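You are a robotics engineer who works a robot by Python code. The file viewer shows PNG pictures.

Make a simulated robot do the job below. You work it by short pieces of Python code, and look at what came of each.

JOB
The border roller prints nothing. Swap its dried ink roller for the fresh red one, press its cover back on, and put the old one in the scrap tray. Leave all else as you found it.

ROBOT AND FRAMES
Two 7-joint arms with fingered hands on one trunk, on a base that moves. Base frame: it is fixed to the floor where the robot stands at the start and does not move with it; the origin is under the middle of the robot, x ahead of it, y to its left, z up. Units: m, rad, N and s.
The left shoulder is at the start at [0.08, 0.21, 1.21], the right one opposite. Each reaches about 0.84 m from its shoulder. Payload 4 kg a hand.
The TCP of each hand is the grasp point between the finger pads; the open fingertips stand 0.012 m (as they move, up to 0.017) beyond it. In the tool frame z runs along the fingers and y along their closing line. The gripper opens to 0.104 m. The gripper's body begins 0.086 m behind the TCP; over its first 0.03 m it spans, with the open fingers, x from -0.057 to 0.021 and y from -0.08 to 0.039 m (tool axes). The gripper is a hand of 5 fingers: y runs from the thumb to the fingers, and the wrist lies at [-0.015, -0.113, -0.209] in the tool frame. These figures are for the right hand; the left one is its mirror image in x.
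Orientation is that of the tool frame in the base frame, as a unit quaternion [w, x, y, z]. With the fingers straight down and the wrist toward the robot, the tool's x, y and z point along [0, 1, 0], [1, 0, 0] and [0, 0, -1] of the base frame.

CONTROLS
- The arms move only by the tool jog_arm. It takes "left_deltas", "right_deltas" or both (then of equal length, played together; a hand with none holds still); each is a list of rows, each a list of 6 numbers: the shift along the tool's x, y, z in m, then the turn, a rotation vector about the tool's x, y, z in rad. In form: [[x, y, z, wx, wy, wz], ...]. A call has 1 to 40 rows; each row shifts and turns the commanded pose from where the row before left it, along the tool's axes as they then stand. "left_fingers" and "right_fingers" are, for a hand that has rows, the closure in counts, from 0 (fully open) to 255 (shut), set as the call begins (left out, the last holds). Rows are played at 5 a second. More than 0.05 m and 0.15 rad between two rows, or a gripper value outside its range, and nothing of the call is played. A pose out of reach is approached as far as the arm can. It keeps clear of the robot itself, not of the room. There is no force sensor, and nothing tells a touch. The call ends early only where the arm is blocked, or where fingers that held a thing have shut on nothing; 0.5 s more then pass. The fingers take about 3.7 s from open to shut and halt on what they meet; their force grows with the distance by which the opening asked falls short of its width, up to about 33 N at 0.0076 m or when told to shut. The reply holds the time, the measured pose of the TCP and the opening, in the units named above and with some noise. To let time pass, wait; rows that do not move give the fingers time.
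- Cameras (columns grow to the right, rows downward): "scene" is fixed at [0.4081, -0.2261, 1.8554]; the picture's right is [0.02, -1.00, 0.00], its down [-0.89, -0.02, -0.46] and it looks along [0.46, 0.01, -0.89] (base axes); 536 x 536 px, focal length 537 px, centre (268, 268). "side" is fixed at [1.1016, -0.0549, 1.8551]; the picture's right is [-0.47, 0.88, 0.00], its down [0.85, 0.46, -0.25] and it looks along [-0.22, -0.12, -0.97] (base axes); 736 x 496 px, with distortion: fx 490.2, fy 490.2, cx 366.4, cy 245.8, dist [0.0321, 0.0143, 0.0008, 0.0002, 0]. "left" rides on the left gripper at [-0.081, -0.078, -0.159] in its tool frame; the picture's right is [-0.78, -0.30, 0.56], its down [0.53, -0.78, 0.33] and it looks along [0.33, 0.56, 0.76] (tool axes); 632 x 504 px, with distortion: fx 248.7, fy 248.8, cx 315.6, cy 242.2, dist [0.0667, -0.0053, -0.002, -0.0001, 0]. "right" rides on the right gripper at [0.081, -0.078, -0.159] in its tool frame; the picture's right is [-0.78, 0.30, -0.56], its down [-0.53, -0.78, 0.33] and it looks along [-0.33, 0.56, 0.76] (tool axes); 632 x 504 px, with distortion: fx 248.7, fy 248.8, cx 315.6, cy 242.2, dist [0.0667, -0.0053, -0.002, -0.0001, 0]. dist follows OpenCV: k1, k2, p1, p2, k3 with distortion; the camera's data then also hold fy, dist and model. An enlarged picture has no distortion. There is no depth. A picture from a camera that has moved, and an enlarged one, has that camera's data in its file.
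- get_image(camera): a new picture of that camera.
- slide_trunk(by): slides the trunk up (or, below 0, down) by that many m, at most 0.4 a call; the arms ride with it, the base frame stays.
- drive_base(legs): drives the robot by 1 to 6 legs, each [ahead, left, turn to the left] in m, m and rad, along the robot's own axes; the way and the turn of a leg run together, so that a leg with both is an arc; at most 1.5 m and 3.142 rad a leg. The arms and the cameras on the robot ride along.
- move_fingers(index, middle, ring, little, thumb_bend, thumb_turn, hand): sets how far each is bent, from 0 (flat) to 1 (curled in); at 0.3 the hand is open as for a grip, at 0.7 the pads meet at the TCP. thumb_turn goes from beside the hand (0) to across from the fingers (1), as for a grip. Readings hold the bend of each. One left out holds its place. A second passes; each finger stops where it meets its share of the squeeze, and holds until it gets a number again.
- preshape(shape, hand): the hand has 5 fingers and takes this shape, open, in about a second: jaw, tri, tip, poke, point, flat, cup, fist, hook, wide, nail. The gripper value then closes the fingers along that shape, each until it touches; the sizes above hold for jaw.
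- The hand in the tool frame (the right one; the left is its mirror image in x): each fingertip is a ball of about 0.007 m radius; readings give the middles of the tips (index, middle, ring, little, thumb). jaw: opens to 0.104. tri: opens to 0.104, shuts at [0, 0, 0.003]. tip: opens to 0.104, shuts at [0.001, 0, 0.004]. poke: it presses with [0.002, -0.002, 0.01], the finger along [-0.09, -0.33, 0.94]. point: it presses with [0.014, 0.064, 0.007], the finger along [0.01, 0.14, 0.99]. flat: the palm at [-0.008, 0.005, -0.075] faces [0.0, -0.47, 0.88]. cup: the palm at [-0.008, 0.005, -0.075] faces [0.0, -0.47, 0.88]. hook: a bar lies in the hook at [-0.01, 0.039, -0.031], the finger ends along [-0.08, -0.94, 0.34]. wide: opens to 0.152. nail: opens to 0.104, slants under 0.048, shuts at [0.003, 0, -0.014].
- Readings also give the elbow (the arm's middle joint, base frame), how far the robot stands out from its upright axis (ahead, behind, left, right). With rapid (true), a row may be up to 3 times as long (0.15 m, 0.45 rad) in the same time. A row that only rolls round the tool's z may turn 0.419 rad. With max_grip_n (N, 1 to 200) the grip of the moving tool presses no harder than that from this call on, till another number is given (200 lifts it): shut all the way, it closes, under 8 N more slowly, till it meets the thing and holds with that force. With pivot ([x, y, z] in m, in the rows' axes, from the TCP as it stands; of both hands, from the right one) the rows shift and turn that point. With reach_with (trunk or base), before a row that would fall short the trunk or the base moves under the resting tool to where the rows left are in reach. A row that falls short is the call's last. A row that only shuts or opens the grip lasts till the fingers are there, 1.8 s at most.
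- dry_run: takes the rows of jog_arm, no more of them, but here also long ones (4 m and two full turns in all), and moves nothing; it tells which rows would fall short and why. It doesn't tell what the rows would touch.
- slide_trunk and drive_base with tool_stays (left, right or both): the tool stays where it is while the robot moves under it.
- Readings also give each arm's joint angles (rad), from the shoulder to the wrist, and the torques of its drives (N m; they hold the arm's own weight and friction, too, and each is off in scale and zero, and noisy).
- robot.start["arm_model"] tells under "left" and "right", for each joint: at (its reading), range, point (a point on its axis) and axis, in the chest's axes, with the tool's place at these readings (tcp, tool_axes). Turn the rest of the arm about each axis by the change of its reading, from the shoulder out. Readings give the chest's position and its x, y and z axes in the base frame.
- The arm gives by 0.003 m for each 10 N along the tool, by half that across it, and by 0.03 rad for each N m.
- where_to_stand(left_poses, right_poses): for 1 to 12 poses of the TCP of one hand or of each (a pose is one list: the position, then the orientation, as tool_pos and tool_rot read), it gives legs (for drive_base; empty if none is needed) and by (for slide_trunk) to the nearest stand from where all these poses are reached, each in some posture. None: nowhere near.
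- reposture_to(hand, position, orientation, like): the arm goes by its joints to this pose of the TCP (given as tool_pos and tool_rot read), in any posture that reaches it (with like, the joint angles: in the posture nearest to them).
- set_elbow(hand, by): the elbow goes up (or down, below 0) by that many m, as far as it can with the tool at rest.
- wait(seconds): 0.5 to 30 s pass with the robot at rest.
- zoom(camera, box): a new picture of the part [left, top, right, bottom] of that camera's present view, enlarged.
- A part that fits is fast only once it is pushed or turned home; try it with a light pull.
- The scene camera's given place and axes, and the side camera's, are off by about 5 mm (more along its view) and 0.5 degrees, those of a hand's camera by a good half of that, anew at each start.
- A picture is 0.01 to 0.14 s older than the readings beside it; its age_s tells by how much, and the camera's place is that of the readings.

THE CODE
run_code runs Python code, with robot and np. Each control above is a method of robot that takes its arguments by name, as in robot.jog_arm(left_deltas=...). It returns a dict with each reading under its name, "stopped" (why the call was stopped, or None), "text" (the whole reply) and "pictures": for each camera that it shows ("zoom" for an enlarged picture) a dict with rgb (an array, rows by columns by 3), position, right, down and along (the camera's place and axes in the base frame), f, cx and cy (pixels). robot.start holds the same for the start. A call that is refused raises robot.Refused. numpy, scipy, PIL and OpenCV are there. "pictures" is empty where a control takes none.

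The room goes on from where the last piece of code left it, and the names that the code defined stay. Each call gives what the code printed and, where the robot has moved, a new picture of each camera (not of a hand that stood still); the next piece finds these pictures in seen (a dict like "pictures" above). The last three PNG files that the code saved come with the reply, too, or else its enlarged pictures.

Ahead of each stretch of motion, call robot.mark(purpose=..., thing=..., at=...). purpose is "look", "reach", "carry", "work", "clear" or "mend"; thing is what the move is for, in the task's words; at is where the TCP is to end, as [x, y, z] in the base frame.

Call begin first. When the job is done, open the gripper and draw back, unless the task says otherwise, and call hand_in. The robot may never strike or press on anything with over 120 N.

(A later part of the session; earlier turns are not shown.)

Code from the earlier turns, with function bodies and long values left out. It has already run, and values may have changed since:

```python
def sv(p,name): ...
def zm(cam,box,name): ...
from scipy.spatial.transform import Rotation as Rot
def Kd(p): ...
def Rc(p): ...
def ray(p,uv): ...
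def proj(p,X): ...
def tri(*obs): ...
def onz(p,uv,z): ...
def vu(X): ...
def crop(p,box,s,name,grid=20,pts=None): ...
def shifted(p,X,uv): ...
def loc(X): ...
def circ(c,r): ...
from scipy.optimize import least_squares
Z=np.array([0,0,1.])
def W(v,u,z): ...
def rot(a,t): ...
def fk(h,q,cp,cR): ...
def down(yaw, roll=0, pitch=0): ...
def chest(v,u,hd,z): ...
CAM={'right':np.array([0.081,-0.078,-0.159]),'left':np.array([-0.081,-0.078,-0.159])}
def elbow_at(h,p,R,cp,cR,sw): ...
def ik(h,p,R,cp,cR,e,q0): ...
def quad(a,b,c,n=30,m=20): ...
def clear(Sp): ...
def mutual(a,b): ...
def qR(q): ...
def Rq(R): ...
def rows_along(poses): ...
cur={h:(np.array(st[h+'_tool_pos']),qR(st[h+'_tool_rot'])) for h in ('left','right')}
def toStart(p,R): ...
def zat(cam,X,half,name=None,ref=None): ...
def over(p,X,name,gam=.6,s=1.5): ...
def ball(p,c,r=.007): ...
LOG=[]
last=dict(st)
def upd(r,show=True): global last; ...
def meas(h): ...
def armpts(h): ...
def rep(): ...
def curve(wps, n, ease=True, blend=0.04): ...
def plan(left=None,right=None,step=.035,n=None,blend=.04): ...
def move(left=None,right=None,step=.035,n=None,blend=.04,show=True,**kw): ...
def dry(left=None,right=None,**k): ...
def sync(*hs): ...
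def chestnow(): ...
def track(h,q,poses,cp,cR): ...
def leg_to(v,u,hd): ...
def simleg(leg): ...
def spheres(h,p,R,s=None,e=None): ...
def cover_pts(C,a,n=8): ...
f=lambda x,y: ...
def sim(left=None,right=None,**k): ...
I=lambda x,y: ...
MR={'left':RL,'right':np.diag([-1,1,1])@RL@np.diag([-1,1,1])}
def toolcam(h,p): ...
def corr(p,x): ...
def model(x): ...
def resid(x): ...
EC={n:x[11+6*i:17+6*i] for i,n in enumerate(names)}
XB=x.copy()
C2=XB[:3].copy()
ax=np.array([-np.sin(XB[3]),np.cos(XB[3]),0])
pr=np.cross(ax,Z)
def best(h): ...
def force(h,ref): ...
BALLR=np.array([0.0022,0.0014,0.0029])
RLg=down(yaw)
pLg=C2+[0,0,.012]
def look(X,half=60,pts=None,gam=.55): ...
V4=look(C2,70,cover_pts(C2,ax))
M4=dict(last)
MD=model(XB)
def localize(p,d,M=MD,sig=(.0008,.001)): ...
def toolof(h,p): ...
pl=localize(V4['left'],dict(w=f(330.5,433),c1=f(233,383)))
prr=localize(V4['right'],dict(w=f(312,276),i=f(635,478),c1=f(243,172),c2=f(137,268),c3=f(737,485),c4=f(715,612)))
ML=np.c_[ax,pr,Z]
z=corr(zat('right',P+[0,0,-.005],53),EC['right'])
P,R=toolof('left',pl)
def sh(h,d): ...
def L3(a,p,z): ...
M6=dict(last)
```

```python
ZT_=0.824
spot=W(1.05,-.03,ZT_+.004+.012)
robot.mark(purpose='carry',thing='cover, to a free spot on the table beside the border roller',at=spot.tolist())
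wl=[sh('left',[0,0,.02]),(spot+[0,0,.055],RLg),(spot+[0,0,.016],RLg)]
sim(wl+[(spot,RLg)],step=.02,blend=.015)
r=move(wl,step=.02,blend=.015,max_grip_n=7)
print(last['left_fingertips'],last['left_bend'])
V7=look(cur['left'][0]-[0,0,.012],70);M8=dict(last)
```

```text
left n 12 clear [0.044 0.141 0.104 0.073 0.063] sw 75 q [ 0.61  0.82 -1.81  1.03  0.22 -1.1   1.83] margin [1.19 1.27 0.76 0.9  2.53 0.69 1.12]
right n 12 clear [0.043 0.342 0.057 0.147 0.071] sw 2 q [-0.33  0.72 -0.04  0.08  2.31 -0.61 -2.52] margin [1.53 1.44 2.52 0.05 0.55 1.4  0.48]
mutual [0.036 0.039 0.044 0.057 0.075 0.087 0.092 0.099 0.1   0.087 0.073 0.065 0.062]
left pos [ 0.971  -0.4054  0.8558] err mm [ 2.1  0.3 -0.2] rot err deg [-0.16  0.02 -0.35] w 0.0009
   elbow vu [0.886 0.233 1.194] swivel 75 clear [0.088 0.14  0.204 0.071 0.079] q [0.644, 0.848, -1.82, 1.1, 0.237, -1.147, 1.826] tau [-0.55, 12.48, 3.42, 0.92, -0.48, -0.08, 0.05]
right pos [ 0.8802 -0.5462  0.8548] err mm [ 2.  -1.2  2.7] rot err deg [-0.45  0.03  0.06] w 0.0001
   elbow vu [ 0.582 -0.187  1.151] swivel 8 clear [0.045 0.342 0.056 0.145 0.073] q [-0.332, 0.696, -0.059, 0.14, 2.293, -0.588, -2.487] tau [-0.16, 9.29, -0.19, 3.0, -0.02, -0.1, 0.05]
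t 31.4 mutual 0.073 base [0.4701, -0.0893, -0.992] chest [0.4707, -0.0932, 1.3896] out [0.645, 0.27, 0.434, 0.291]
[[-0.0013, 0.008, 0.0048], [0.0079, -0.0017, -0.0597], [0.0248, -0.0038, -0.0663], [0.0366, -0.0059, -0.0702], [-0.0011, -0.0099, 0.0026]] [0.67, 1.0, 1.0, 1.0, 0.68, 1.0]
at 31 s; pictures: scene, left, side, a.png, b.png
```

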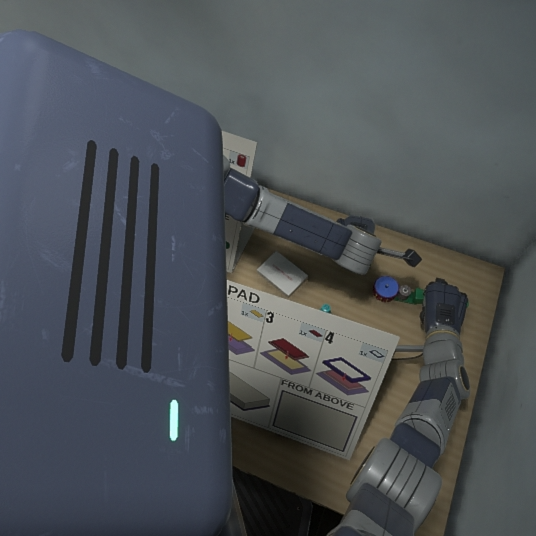

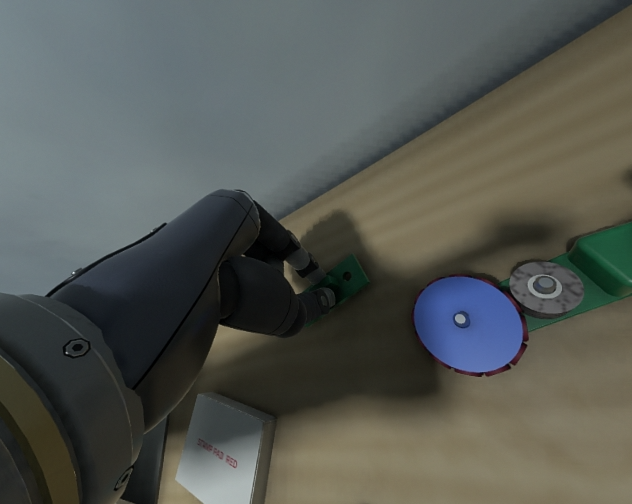

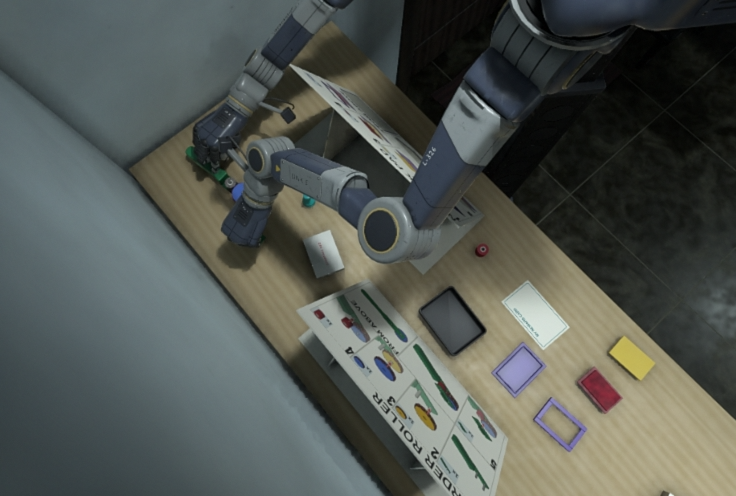

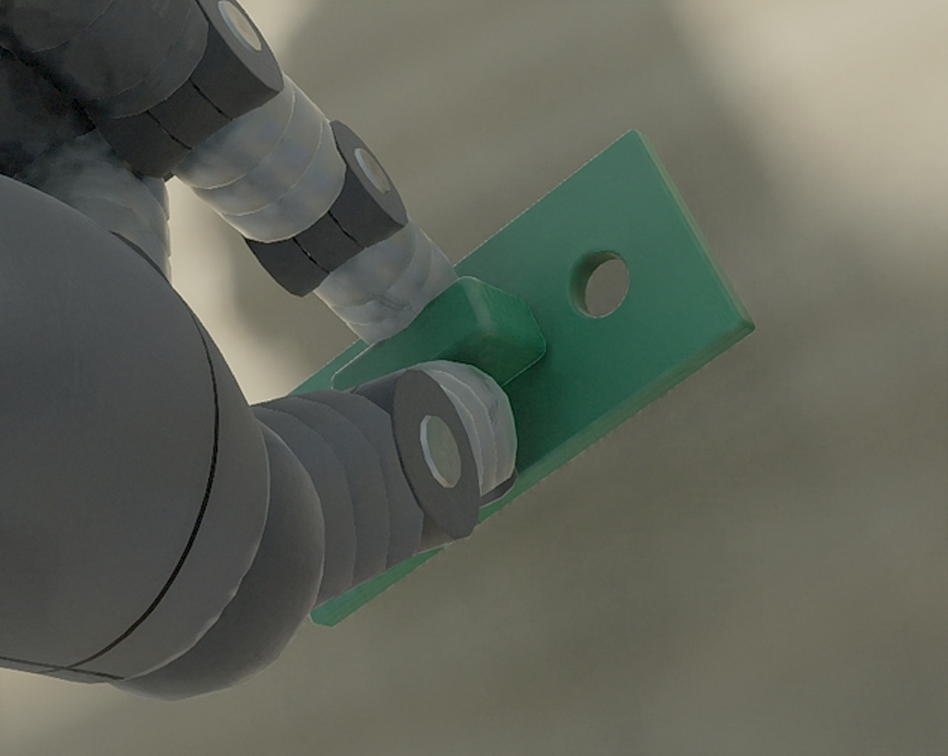

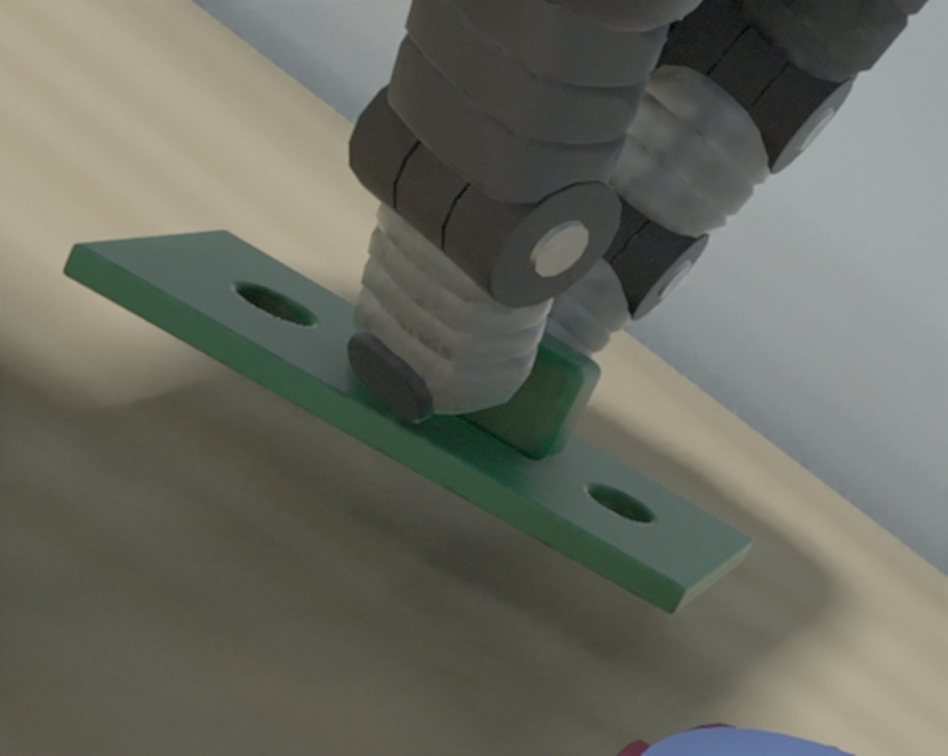

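```python
l_,w_,s_=XB[4:7];TC=.003
CM=dict(c1=[l_,w_,0],c2=[l_,-w_,0],c3=[-l_,w_,0],c4=[-l_,-w_,0],hw=[s_,0,0],hi=[-s_,0,0],b1=[l_,w_,-TC],b2=[l_,-w_,-TC],b3=[-l_,w_,-TC],b4=[-l_,-w_,-TC])
def fitcover(obs,X0,sig=.001):
    def rs(x):
        M=Rot.from_rotvec(x[3:6]).as_matrix()@ML;r=[]
        for k,(p,d) in enumerate(obs):
            e=np.r_[x[6+3*k:9+3*k],0,0,0];r+=list(e[:3]/(sig if np.isscalar(sig) else sig[k]))
            r+=list((proj(corr(p,e),x[:3]+np.array([CM[j] for j in d])@M.T)-np.array(list(d.values()))).ravel())
        return r
    s=least_squares(rs,np.r_[X0,np.zeros(3+3*len(obs))],x_scale=1e-3);x=s.x
    print('cover',x[:3],'rot about (a,p,z) deg',np.degrees([x[3:6]@ax,x[3:6]@pr,x[5]]).round(2),'cam shifts',(x[6:]*1e3).round(1),'res',s.fun.round(1))
    return x[:3],Rot.from_rotvec(x[3:6]).as_matrix()
Xc,Rcv=fitcover([(V7['left'],dict(c3=f(632,128),c4=f(749,324),hi=f(599.5,283))),(V7['right'],dict(c1=f(226,230),c2=f(75,245),c3=f(752,539),c4=f(685,590),hw=f(275,304),hi=f(620,503),b2=f(63,272),b4=f(673,614)))],spot)
print(ML.T@(best('left')[0]-Xc)*1e3)
PI=MD['i'];PW=MD['w']
O7={h:corr(zat(h,C2-ax*.005,hf),EC[h]) for h,hf in (('left',100),('right',70),('scene',45),('side',62))}
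mp=np.r_[circ(PI,.0022)[::4],circ(PW,.0022)[::4],circ(PI-[0,0,.006],.012),circ(PI-[0,0,.03],.012),circ(PW-[0,0,.005],.024)]
for h,n in (('left','a.png'),('right','b.png'),('scene','c.png')): over(O7[h],mp,n)
```

```text
cover [ 0.9669 -0.4056  0.8429] rot about (a,p,z) deg [ 2.13 -2.07  4.96] cam shifts [ 0.9 -0.   0.7  0.2 -0.9 -0.6] res [ 0.9 -0.   0.7  1.1 -0.4 -1.9 -0.6  1.1  1.1  0.2 -0.9 -0.6 -0.7 -1.3 -0.6  0.4  0.7 -0.8 -0.5  0.7  0.3  1.4  0.2  1.4  0.7 -0.7 -0.1 -1.3]
[ 2.0111  3.2171 12.5008]
at 31 s; pictures: a.png, b.png, c.png
```

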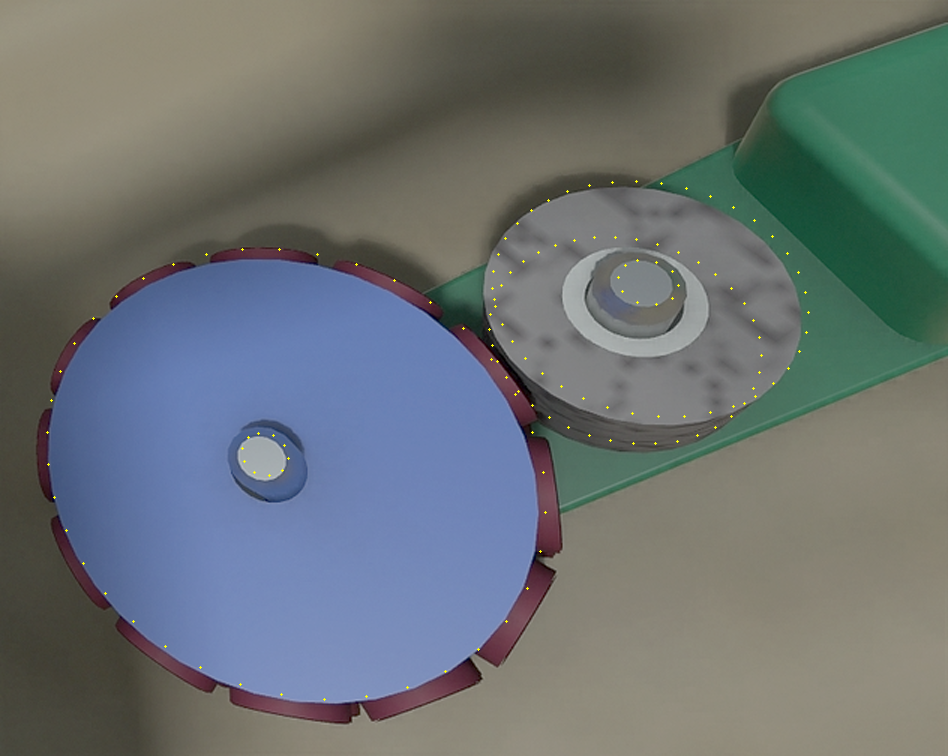

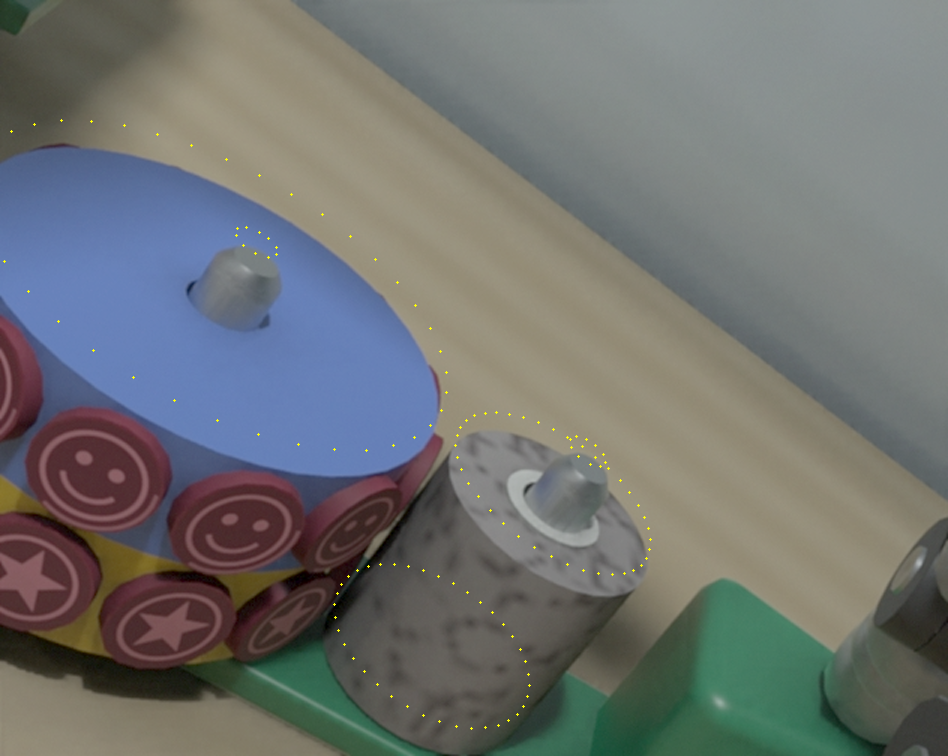

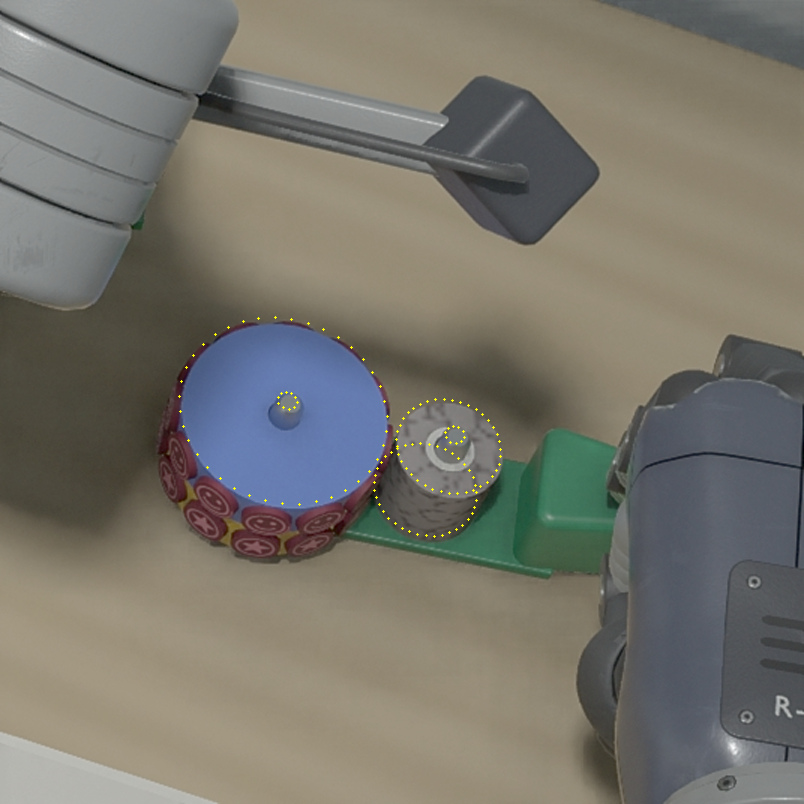

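```python
RLi=down(-17,-15);TIPC=np.array([0,0.0003,0.0035])
pLi=np.r_[PI[:2],0.8428]-RLi@TIPC
r=move([(spot+[0,0,-.0015],RLg)],n=3,show=False);print(force('left',M8))
robot.mark(purpose='clear',thing='cover',at=cur['left'][0].tolist())
r=move([cur['left']],n=1,left_fingers=195);print(last['left_fingertips'])
COVERPOSE=cur['left']
V8=look(cur['left'][0]-[0,0,.012],70);M9=dict(last)
wl=[sh('left',[0,0,.045]),(pLi+[0,0,.05],RLi),(pLi+[0,0,.025],RLi)]
sim(wl+[(pLi,RLi)],step=.02,blend=.015)
```

```text
[ 0.8084 -0.382  -0.6531]
left pos [ 0.9716 -0.4049  0.8385] err mm [2.7 0.8 0. ] rot err deg [-0.16  0.02 -0.35] w 0.0244
   elbow vu [0.878 0.227 1.188] swivel 75 clear [0.079 0.141 0.205 0.071 0.062] q [0.614, 0.82, -1.813, 1.03, 0.22, -1.103, 1.838] tau [-0.11, 12.47, 3.12, 1.1, -0.43, -0.1, 0.11]
right pos [ 0.8803 -0.5462  0.8548] err mm [ 2.1 -1.2  2.7] rot err deg [-0.45  0.03  0.06] w 0.0001
   elbow vu [ 0.582 -0.187  1.151] swivel 8 clear [0.045 0.342 0.056 0.145 0.073] q [-0.332, 0.696, -0.059, 0.14, 2.293, -0.588, -2.487] tau [0.17, 9.07, -0.06, 3.36, -0.03, -0.1, 0.07]
t 33.8 mutual 0.059 base [0.4701, -0.0894, -0.992] chest [0.4707, -0.0933, 1.3896] out [0.645, 0.27, 0.425, 0.291]
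[[-0.0003, 0.0195, 0.0039], [0.0094, -0.0043, -0.048], [0.0249, -0.0068, -0.0578], [0.0362, -0.0078, -0.0624], [0.0, -0.0218, 0.0033]]
left n 14 clear [0.047 0.14  0.14  0.073 0.057] sw 70 q [ 0.4   0.78 -1.71  0.98  0.1  -0.94  2.04] margin [1.2  1.29 0.75 0.94 2.61 0.8  0.96]
right n 14 clear [0.043 0.342 0.057 0.147 0.071] sw 3 q [-0.33  0.7  -0.05  0.13  2.3  -0.59 -2.5 ] margin [1.54 1.46 2.51 0.09 0.57 1.42 0.51]
mutual [0.061 0.064 0.073 0.087 0.095 0.095 0.095 0.091 0.076 0.061 0.048 0.039 0.035 0.032 0.031]
at 34 s; pictures: scene, left, side, a.png, b.png
```

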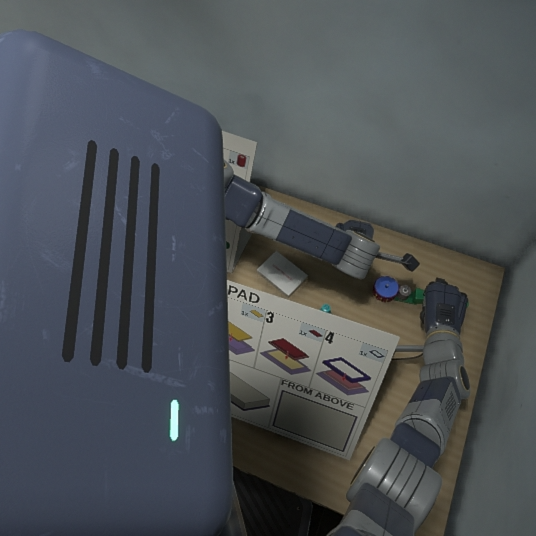

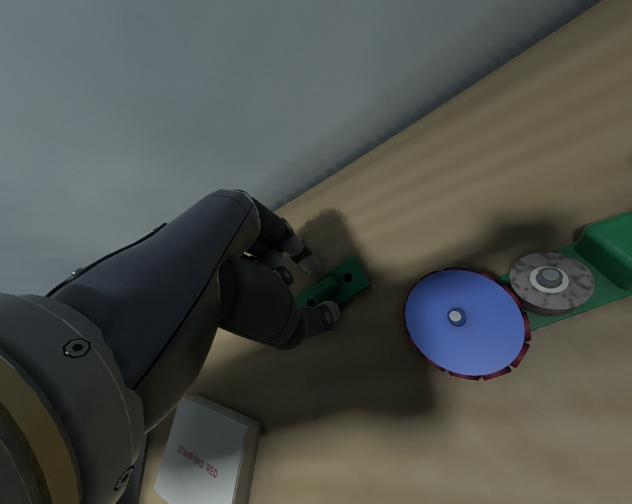

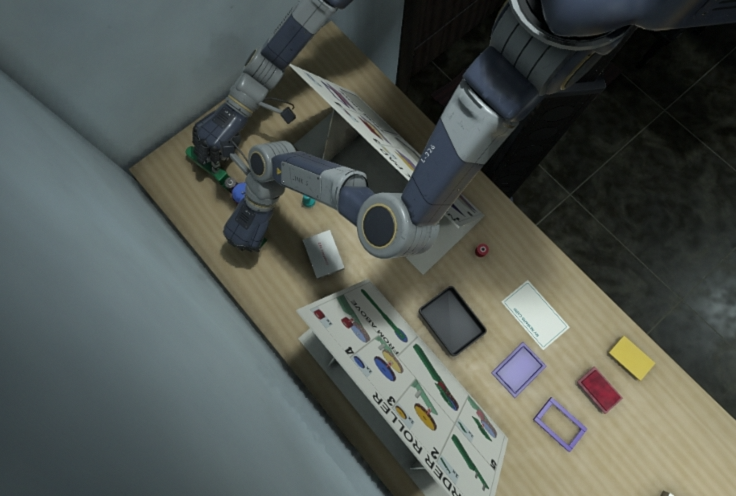

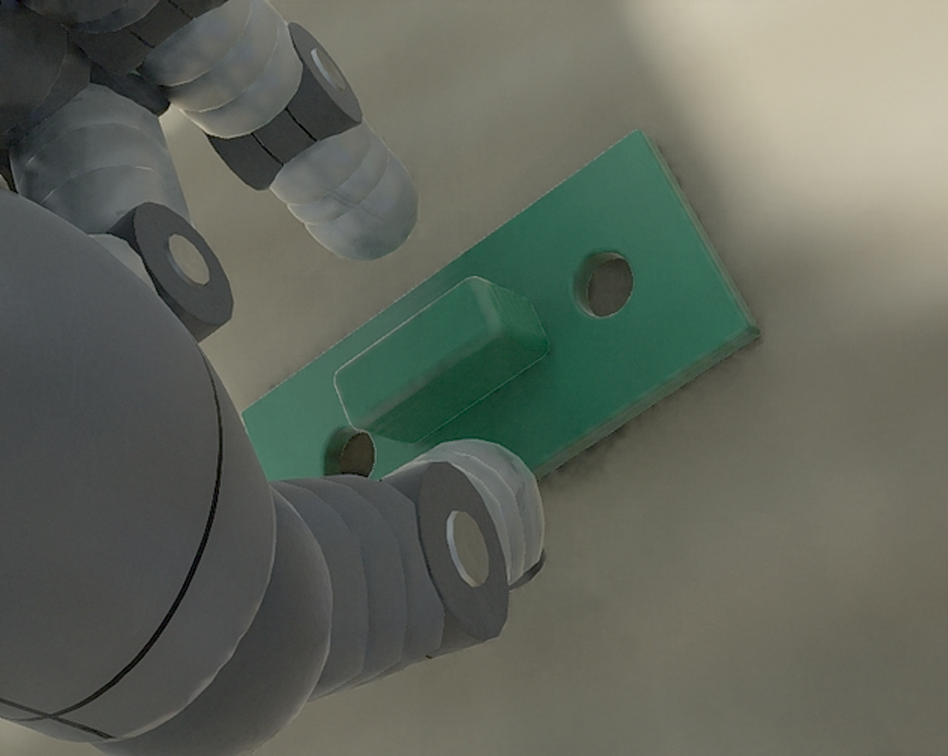

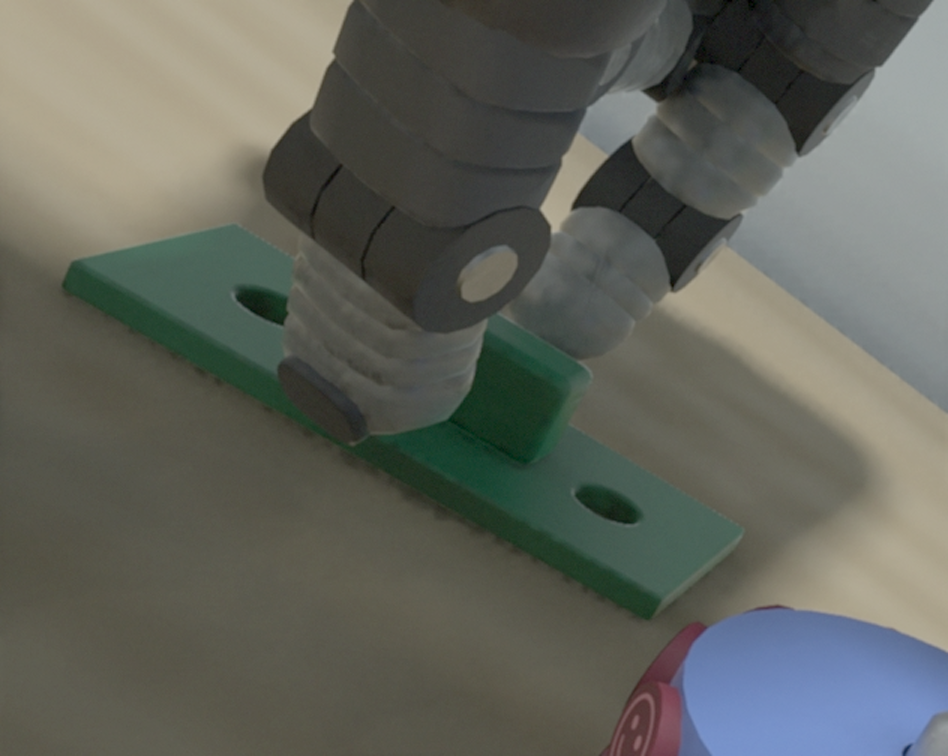

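```python
XcT,RcT=fitcover([(V8['left'],dict(c3=f(638,128),c4=f(755,329),hi=f(603,283))),(V8['right'],dict(c1=f(235,224),c2=f(73,261),c3=f(744,529),c4=f(663,595),hi=f(608,504),b2=f(61,288),b4=f(651,619)))],spot)
cur['left']=(cur['left'][0]+[.0014,.0003,0],cur['left'][1])
robot.mark(purpose='reach',thing='dried ink roller',at=pLi.tolist())
wl=[sh('left',[0,0,.045]),(pLi+[0,0,.05],RLi),(pLi+[0,0,.012],RLi)]
r=move(wl,step=.02,blend=.015,left_fingers=158)
print(last['left_fingertips'])
def cyl(top,r=.012,h=.024): return np.r_[circ(top,r),circ(top-h*Z,r)]
mp=np.r_[circ(PI,.0021)[::4],circ(PW,.0021)[::4],cyl(PI-.0063*Z)]
V9=look(PI-.008*Z+ax*.008,70,mp);M10=dict(last)
```

```text
cover [ 0.9671 -0.4059  0.8254] rot about (a,p,z) deg [-0.17 -0.36  3.93] cam shifts [ 0.7  0.4  0.9  0.7 -0.9 -0.4] res [ 0.7  0.4  0.9  0.6 -0.  -1.8 -0.8  1.5  1.   0.7 -0.9 -0.4 -0.7  0.1 -0.7  1.1  0.9 -0.7 -0.7  2.   0.4  0.2  1.  -1.5 -0.1 -1.3]
left pos [ 0.8894 -0.502   0.8582] err mm [-0.6 -1.4  0. ] rot err deg [-0.39 -0.14 -0.13] w 0.0386
   elbow vu [0.872 0.185 1.184] swivel 71 clear [0.05  0.156 0.138 0.114 0.069] q [0.424, 0.796, -1.726, 1.03, 0.11, -0.979, 2.044] tau [-0.29, 12.42, 3.51, 1.21, -0.42, 0.1, 0.09]
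right pos [ 0.8791 -0.545   0.8535] err mm [ 0.9 -0.   1.4] rot err deg [-0.38 -0.06  0.03] w 0.0001
   elbow vu [ 0.581 -0.185  1.149] swivel 5 clear [0.044 0.341 0.057 0.146 0.072] q [-0.332, 0.698, -0.058, 0.134, 2.295, -0.59, -2.491] tau [-0.18, 10.29, -0.06, 3.49, 0.14, -0.21, 0.01]
t 36.9 mutual 0.033 base [0.4701, -0.0893, -0.992] chest [0.4702, -0.0934, 1.3899] out [0.644, 0.27, 0.387, 0.292]
[[0.0001, 0.0257, 0.0046], [0.0087, -0.0037, -0.0476], [0.0251, -0.0073, -0.0557], [0.035, -0.0077, -0.0617], [0.0, -0.0277, 0.0024]]
at 37 s; pictures: scene, left, side, a.png, b.png
```

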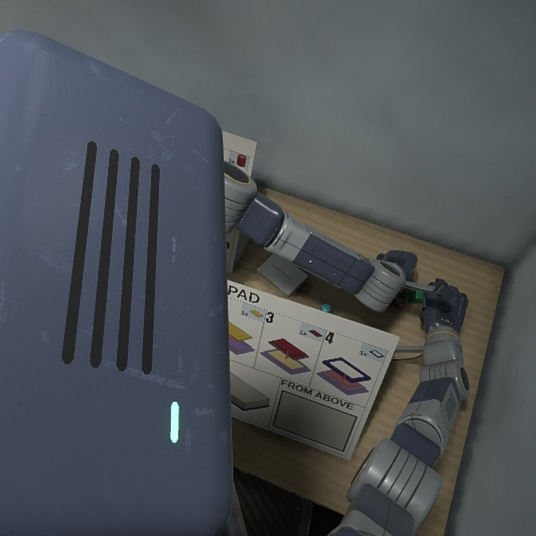

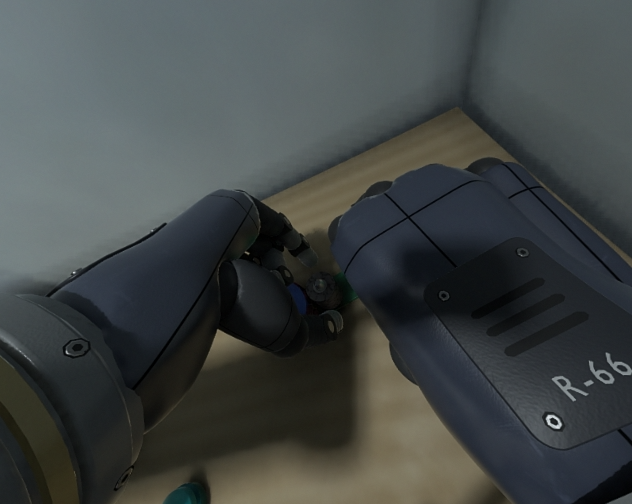

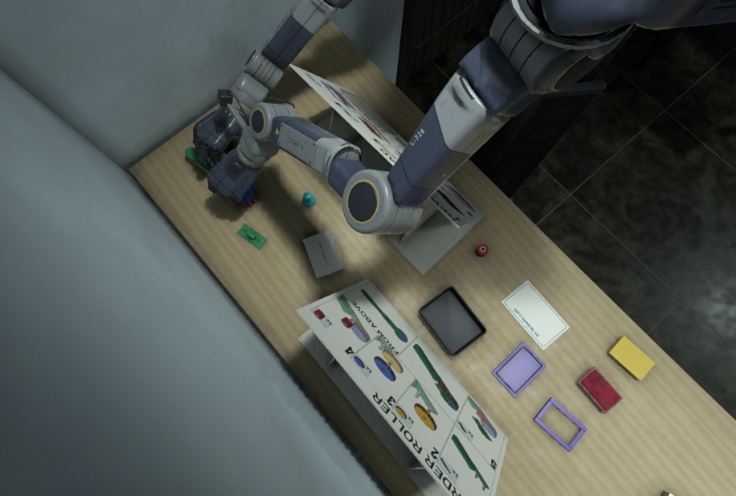

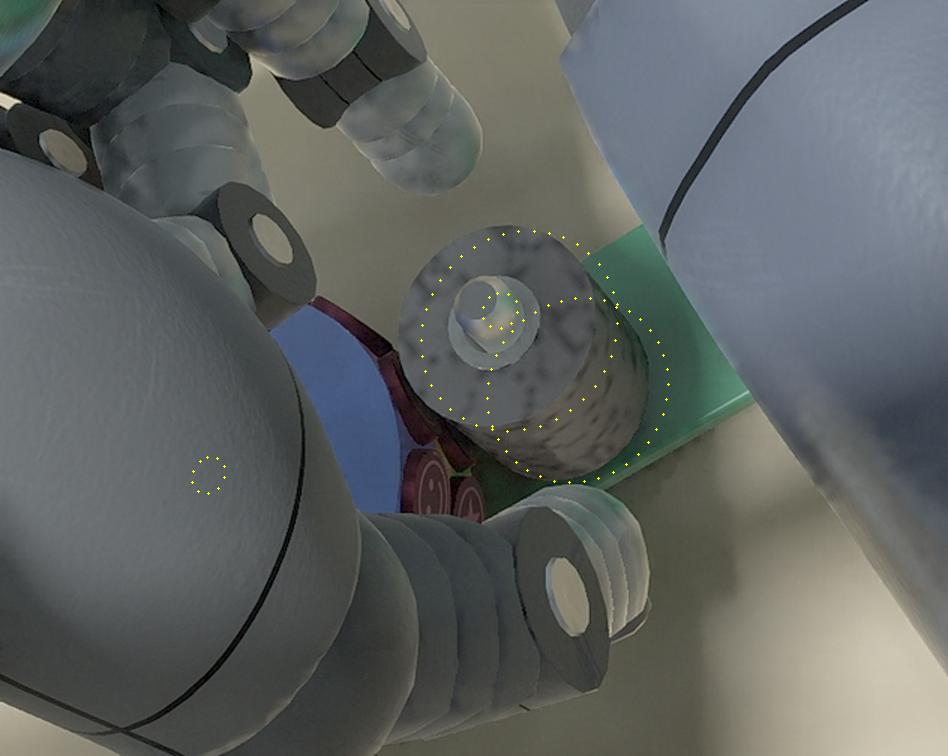

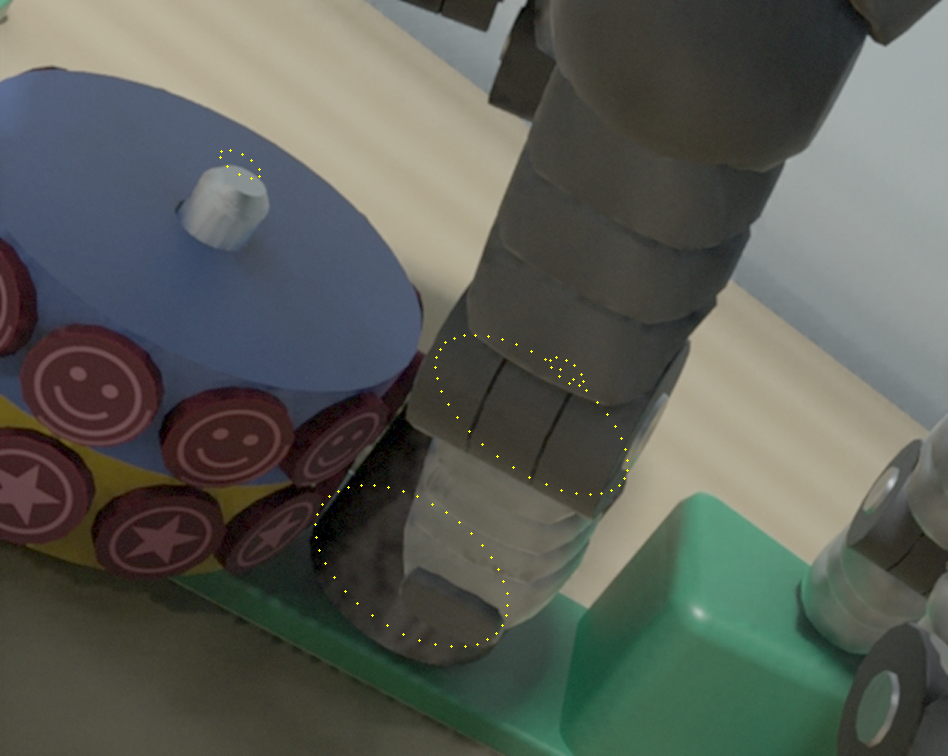

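```python
def tcam(h,p):
    # camera placed by a given tool pose
    return corr(toolcam(h,p),EC[h])
def placed(h,p,P,R):
    t=tcam(h,p);q=dict(t);q['position']=P+R@t['position'];q['right'],q['down'],q['along']=(R@Rc(t)).T;return q
p=robot.get_image(camera='left')['pictures']['left'];Rt=Rc(p)@MR['left'].T
print('cam-based',p['position']-Rt@CAM['left'],'reading',meas('left')[0],'cmd',cur['left'][0],'fk',fk('left',last['left_joint angles'],*chestnow())[0])
Pb,Rb=best('left')
q=placed('left',V9['left'],cur['left'][0],Rb)
for dz in (-.001,0,.001): print(dz,ML.T@(onz(q,f(477.5,299),PI[2]+dz)-PI)*1e3)
pr9=localize(O7['right'],dict(w=f(253,262),i=f(585,470)),sig=(.0012,.001))
q9=dict(V9['right']);q9.update({k:pr9[k] for k in ('position','right','down','along')})
over(q9,np.r_[mp,ball(q9,cur['left'][0]+Rb@np.array(last['left_fingertips'][4]),.008)],'b.png')
over(q,np.r_[mp,ball(q,cur['left'][0]+Rb@np.array(last['left_fingertips'][4]),.008),ball(q,cur['left'][0]+Rb@np.array(last['left_fingertips'][0]),.0065)],'a.png')
for r in LOG[-9:]: print(r['t'],((fk('left',r['left_joint angles'],np.array(r['chest position']),np.array(r['chest axes']).T)[0]-r['left_tool_pos'])*1e3).round(1),r['chest axes'][2],r['right_tool_pos'])
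```

```text
cam-based [ 0.8898 -0.4986  0.8589] reading [ 0.8894 -0.502   0.8582] cmd [ 0.89   -0.5006  0.8582] fk [ 0.8898 -0.5008  0.8595]
-0.001 [-0.0622  3.2802 -1.    ]
0 [-0.2253  2.7799  0.    ]
0.001 [-0.3885  2.2796  1.    ]
loc [ 0.2 -1.9  0.2  0.2  0.   0.1] [ 0.2 -0.2 -0.1 -0. ]
22.9 [-0.5  1.6  1.8] [0.0019, -0.0023, 1.0] [0.8714, -0.546, 0.8977]
25.0 [-0.9  2.2  3.3] [0.002, -0.0023, 1.0] [0.8783, -0.5441, 0.8577]
25.8 [-0.4  1.8  1.2] [0.0013, -0.0017, 1.0] [0.8795, -0.5443, 0.8555]
27.3 [-0.8  1.6  1.1] [0.0016, -0.0018, 1.0] [0.8809, -0.5462, 0.8557]
28.6 [0.4 1.4 1.1] [0.0015, -0.0018, 1.0] [0.8787, -0.5458, 0.8556]
31.4 [-0.2  0.5  0.8] [0.0019, -0.0016, 1.0] [0.8802, -0.5462, 0.8548]
32.3 [-0.4  0.4  0.3] [0.0018, -0.0016, 1.0] [0.8802, -0.5462, 0.8549]
33.8 [-0.8  0.3  0.3] [0.0019, -0.0016, 1.0] [0.8803, -0.5462, 0.8548]
36.9 [0.4 1.2 1.3] [0.0015, -0.0017, 1.0] [0.8791, -0.545, 0.8535]
at 37 s; pictures: b.png, a.png
```

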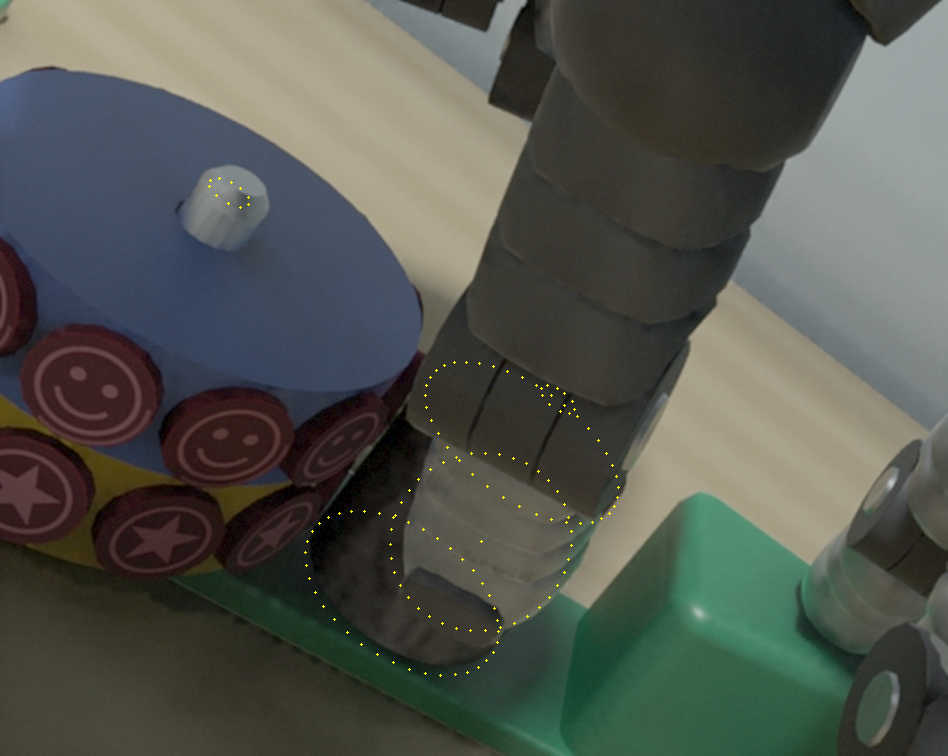

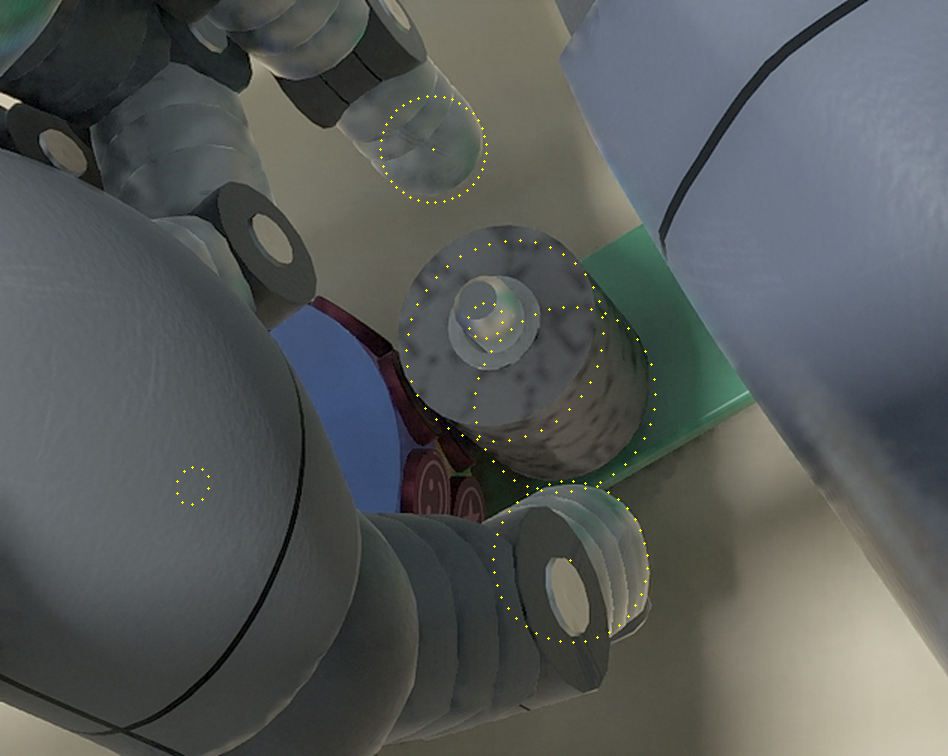

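```python
r=move([sh('left',L3(0,2,-12))],n=3,show=False);M11=dict(last)
V10=look(PI-.008*Z+ax*.008,70)
r=move([cur['left']],n=1,left_fingers=255,max_grip_n=8)
print(force('left',M11),last['left_fingertips'],last['left_bend']);M12=dict(last);G2=cur['left']
V11=look(PI-.008*Z+ax*.008,70)
over(V10['left'],None,'c.png',.55)
```

```text
left pos [ 0.8929 -0.5014  0.8452] err mm [ 1.  -0.4 -1. ] rot err deg [-0.39 -0.14 -0.13] w 0.0201
   elbow vu [0.868 0.182 1.178] swivel 70 clear [0.051 0.157 0.14  0.111 0.056] q [0.4, 0.78, -1.717, 0.97, 0.098, -0.935, 2.053] tau [-0.46, 12.73, 3.25, 1.19, -0.47, -0.09, 0.04]
right pos [ 0.8791 -0.545   0.8535] err mm [ 0.9 -0.   1.4] rot err deg [-0.38 -0.06  0.03] w 0.0001
   elbow vu [ 0.581 -0.185  1.149] swivel 6 clear [0.044 0.341 0.057 0.146 0.072] q [-0.332, 0.698, -0.058, 0.134, 2.295, -0.59, -2.491] tau [-0.35, 10.2, -0.17, 3.54, 0.24, -0.23, 0.02]
t 39.5 mutual 0.031 base [0.4701, -0.0894, -0.992] chest [0.4698, -0.0918, 1.3898] out [0.644, 0.27, 0.381, 0.292]
[-0.3226 -0.767  -1.0054] [[-0.0002, 0.0173, 0.0036], [0.0081, -0.0039, -0.052], [0.025, -0.0069, -0.0604], [0.0358, -0.0079, -0.0661], [0.0002, -0.0167, 0.0037]] [0.62, 0.96, 0.98, 0.99, 0.63, 1.0]
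at 39 s; pictures: scene, left, side, a.png, b.png, c.png
```

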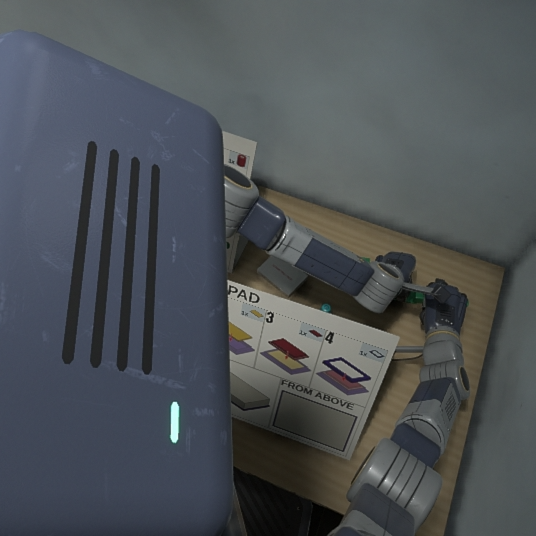

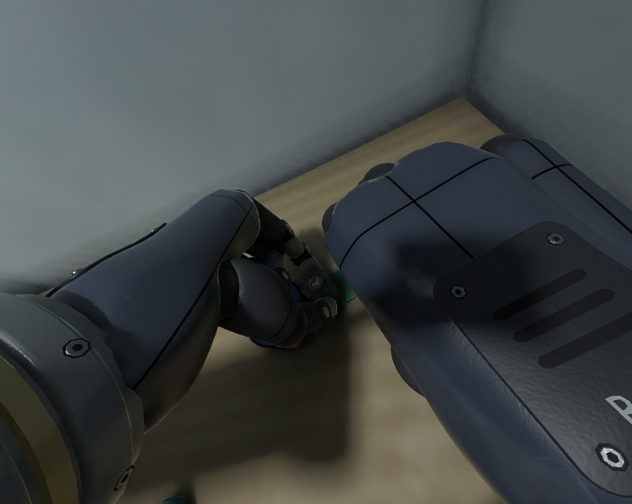

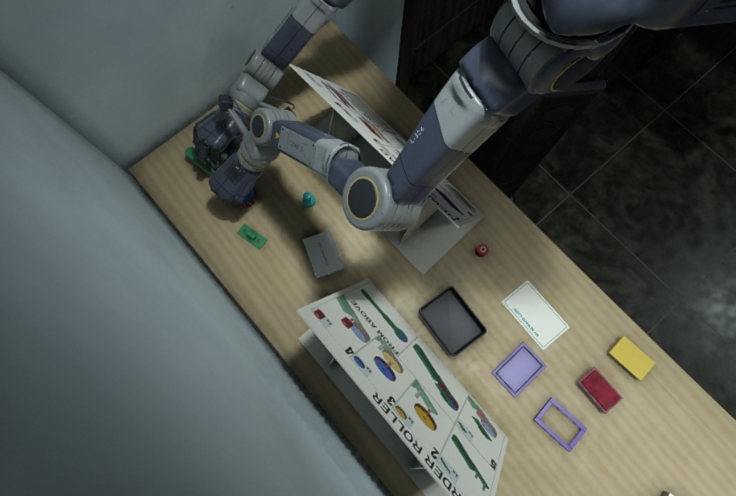

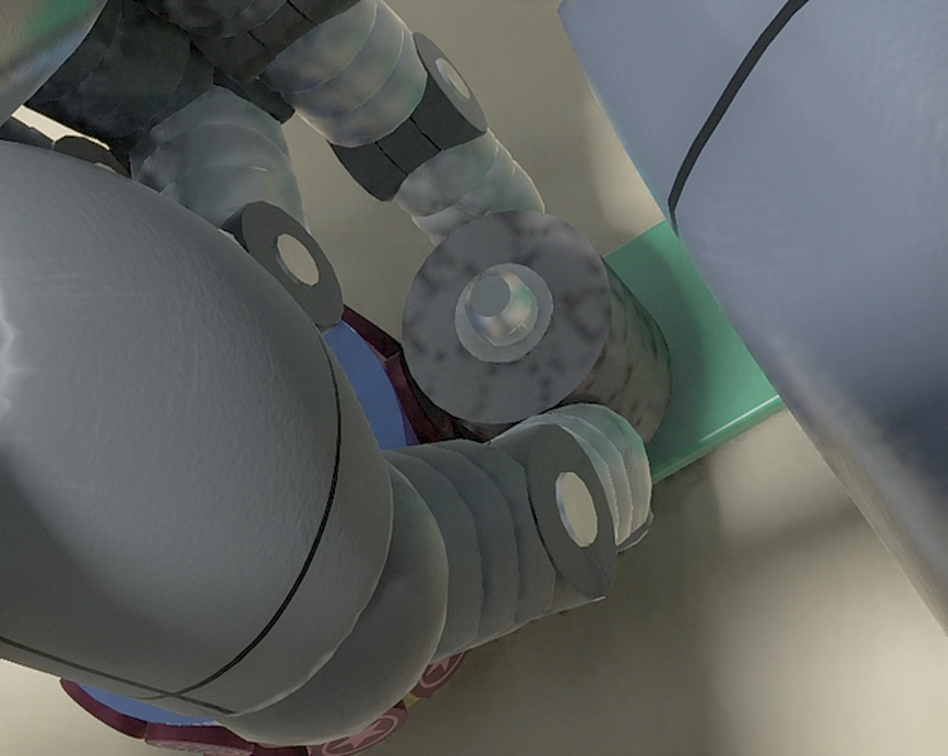

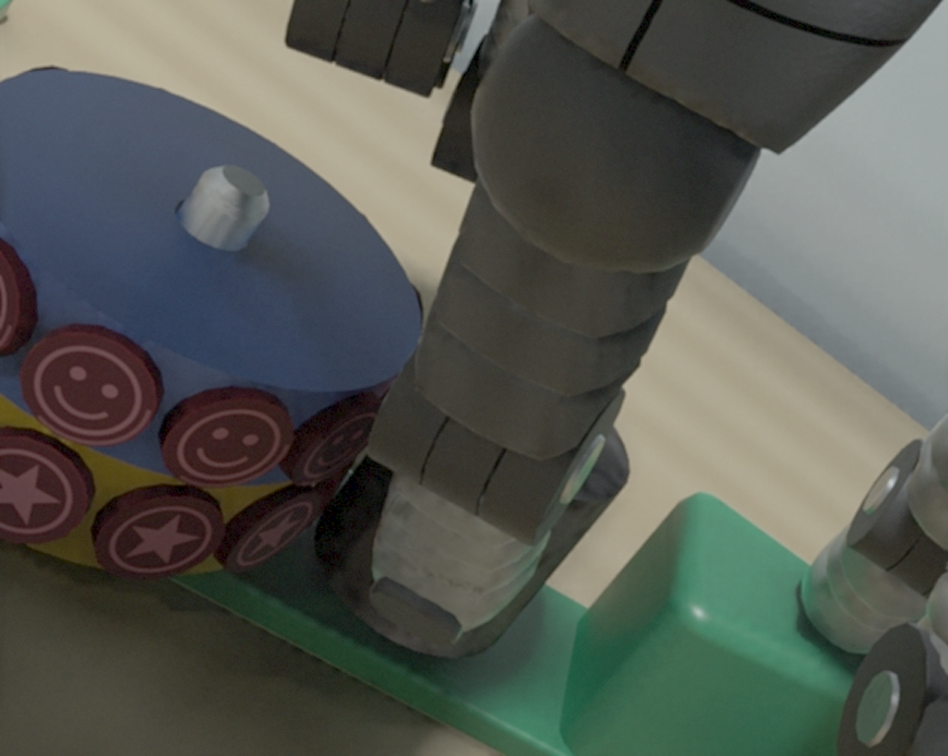

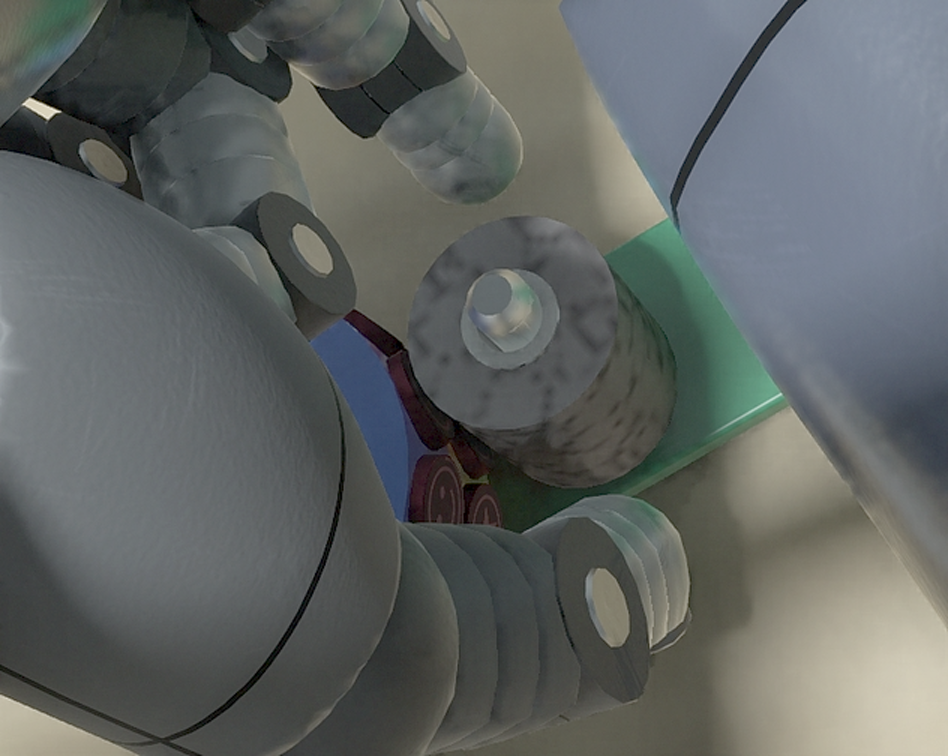

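```python
robot.mark(purpose='work',thing='draw the dried ink roller off its pin',at=(cur['left'][0]+[0,0,.036]).tolist())
r=move([sh('left',[0,0,.036])],step=.008)
print(force('left',M11),last['left_fingertips']);M13=dict(last)
V12=look(PI+.008*Z+ax*.008,70)
```

```text
left pos [ 0.8911 -0.5013  0.8813] err mm [-0.8 -0.3 -0.9] rot err deg [-0.39 -0.14 -0.13] w 0.0197
   elbow vu [0.878 0.194 1.189] swivel 70 clear [0.046 0.154 0.139 0.113 0.092] q [0.466, 0.826, -1.728, 1.117, 0.138, -1.035, 2.007] tau [-0.79, 12.93, 3.73, 1.29, -0.39, -0.1, 0.01]
right pos [ 0.8792 -0.545   0.8536] err mm [ 1.  -0.   1.5] rot err deg [-0.38 -0.06  0.03] w 0.0001
   elbow vu [ 0.582 -0.181  1.146] swivel 1 clear [0.042 0.341 0.057 0.146 0.072] q [-0.332, 0.696, -0.059, 0.138, 2.293, -0.588, -2.487] tau [-0.15, 10.39, -0.07, 3.77, 0.13, -0.23, 0.02]
t 41.6 mutual 0.039 base [0.4701, -0.0893, -0.992] chest [0.47, -0.0916, 1.3896] out [0.644, 0.27, 0.399, 0.291]
[-0.0434 -1.1208 -1.6755] [[-0.0002, 0.0173, 0.0036], [0.0076, -0.0029, -0.0584], [0.0255, -0.0039, -0.0659], [0.0374, -0.0065, -0.0701], [-0.0011, -0.0171, 0.0031]]
at 42 s; pictures: scene, left, side, a.png, b.png
```

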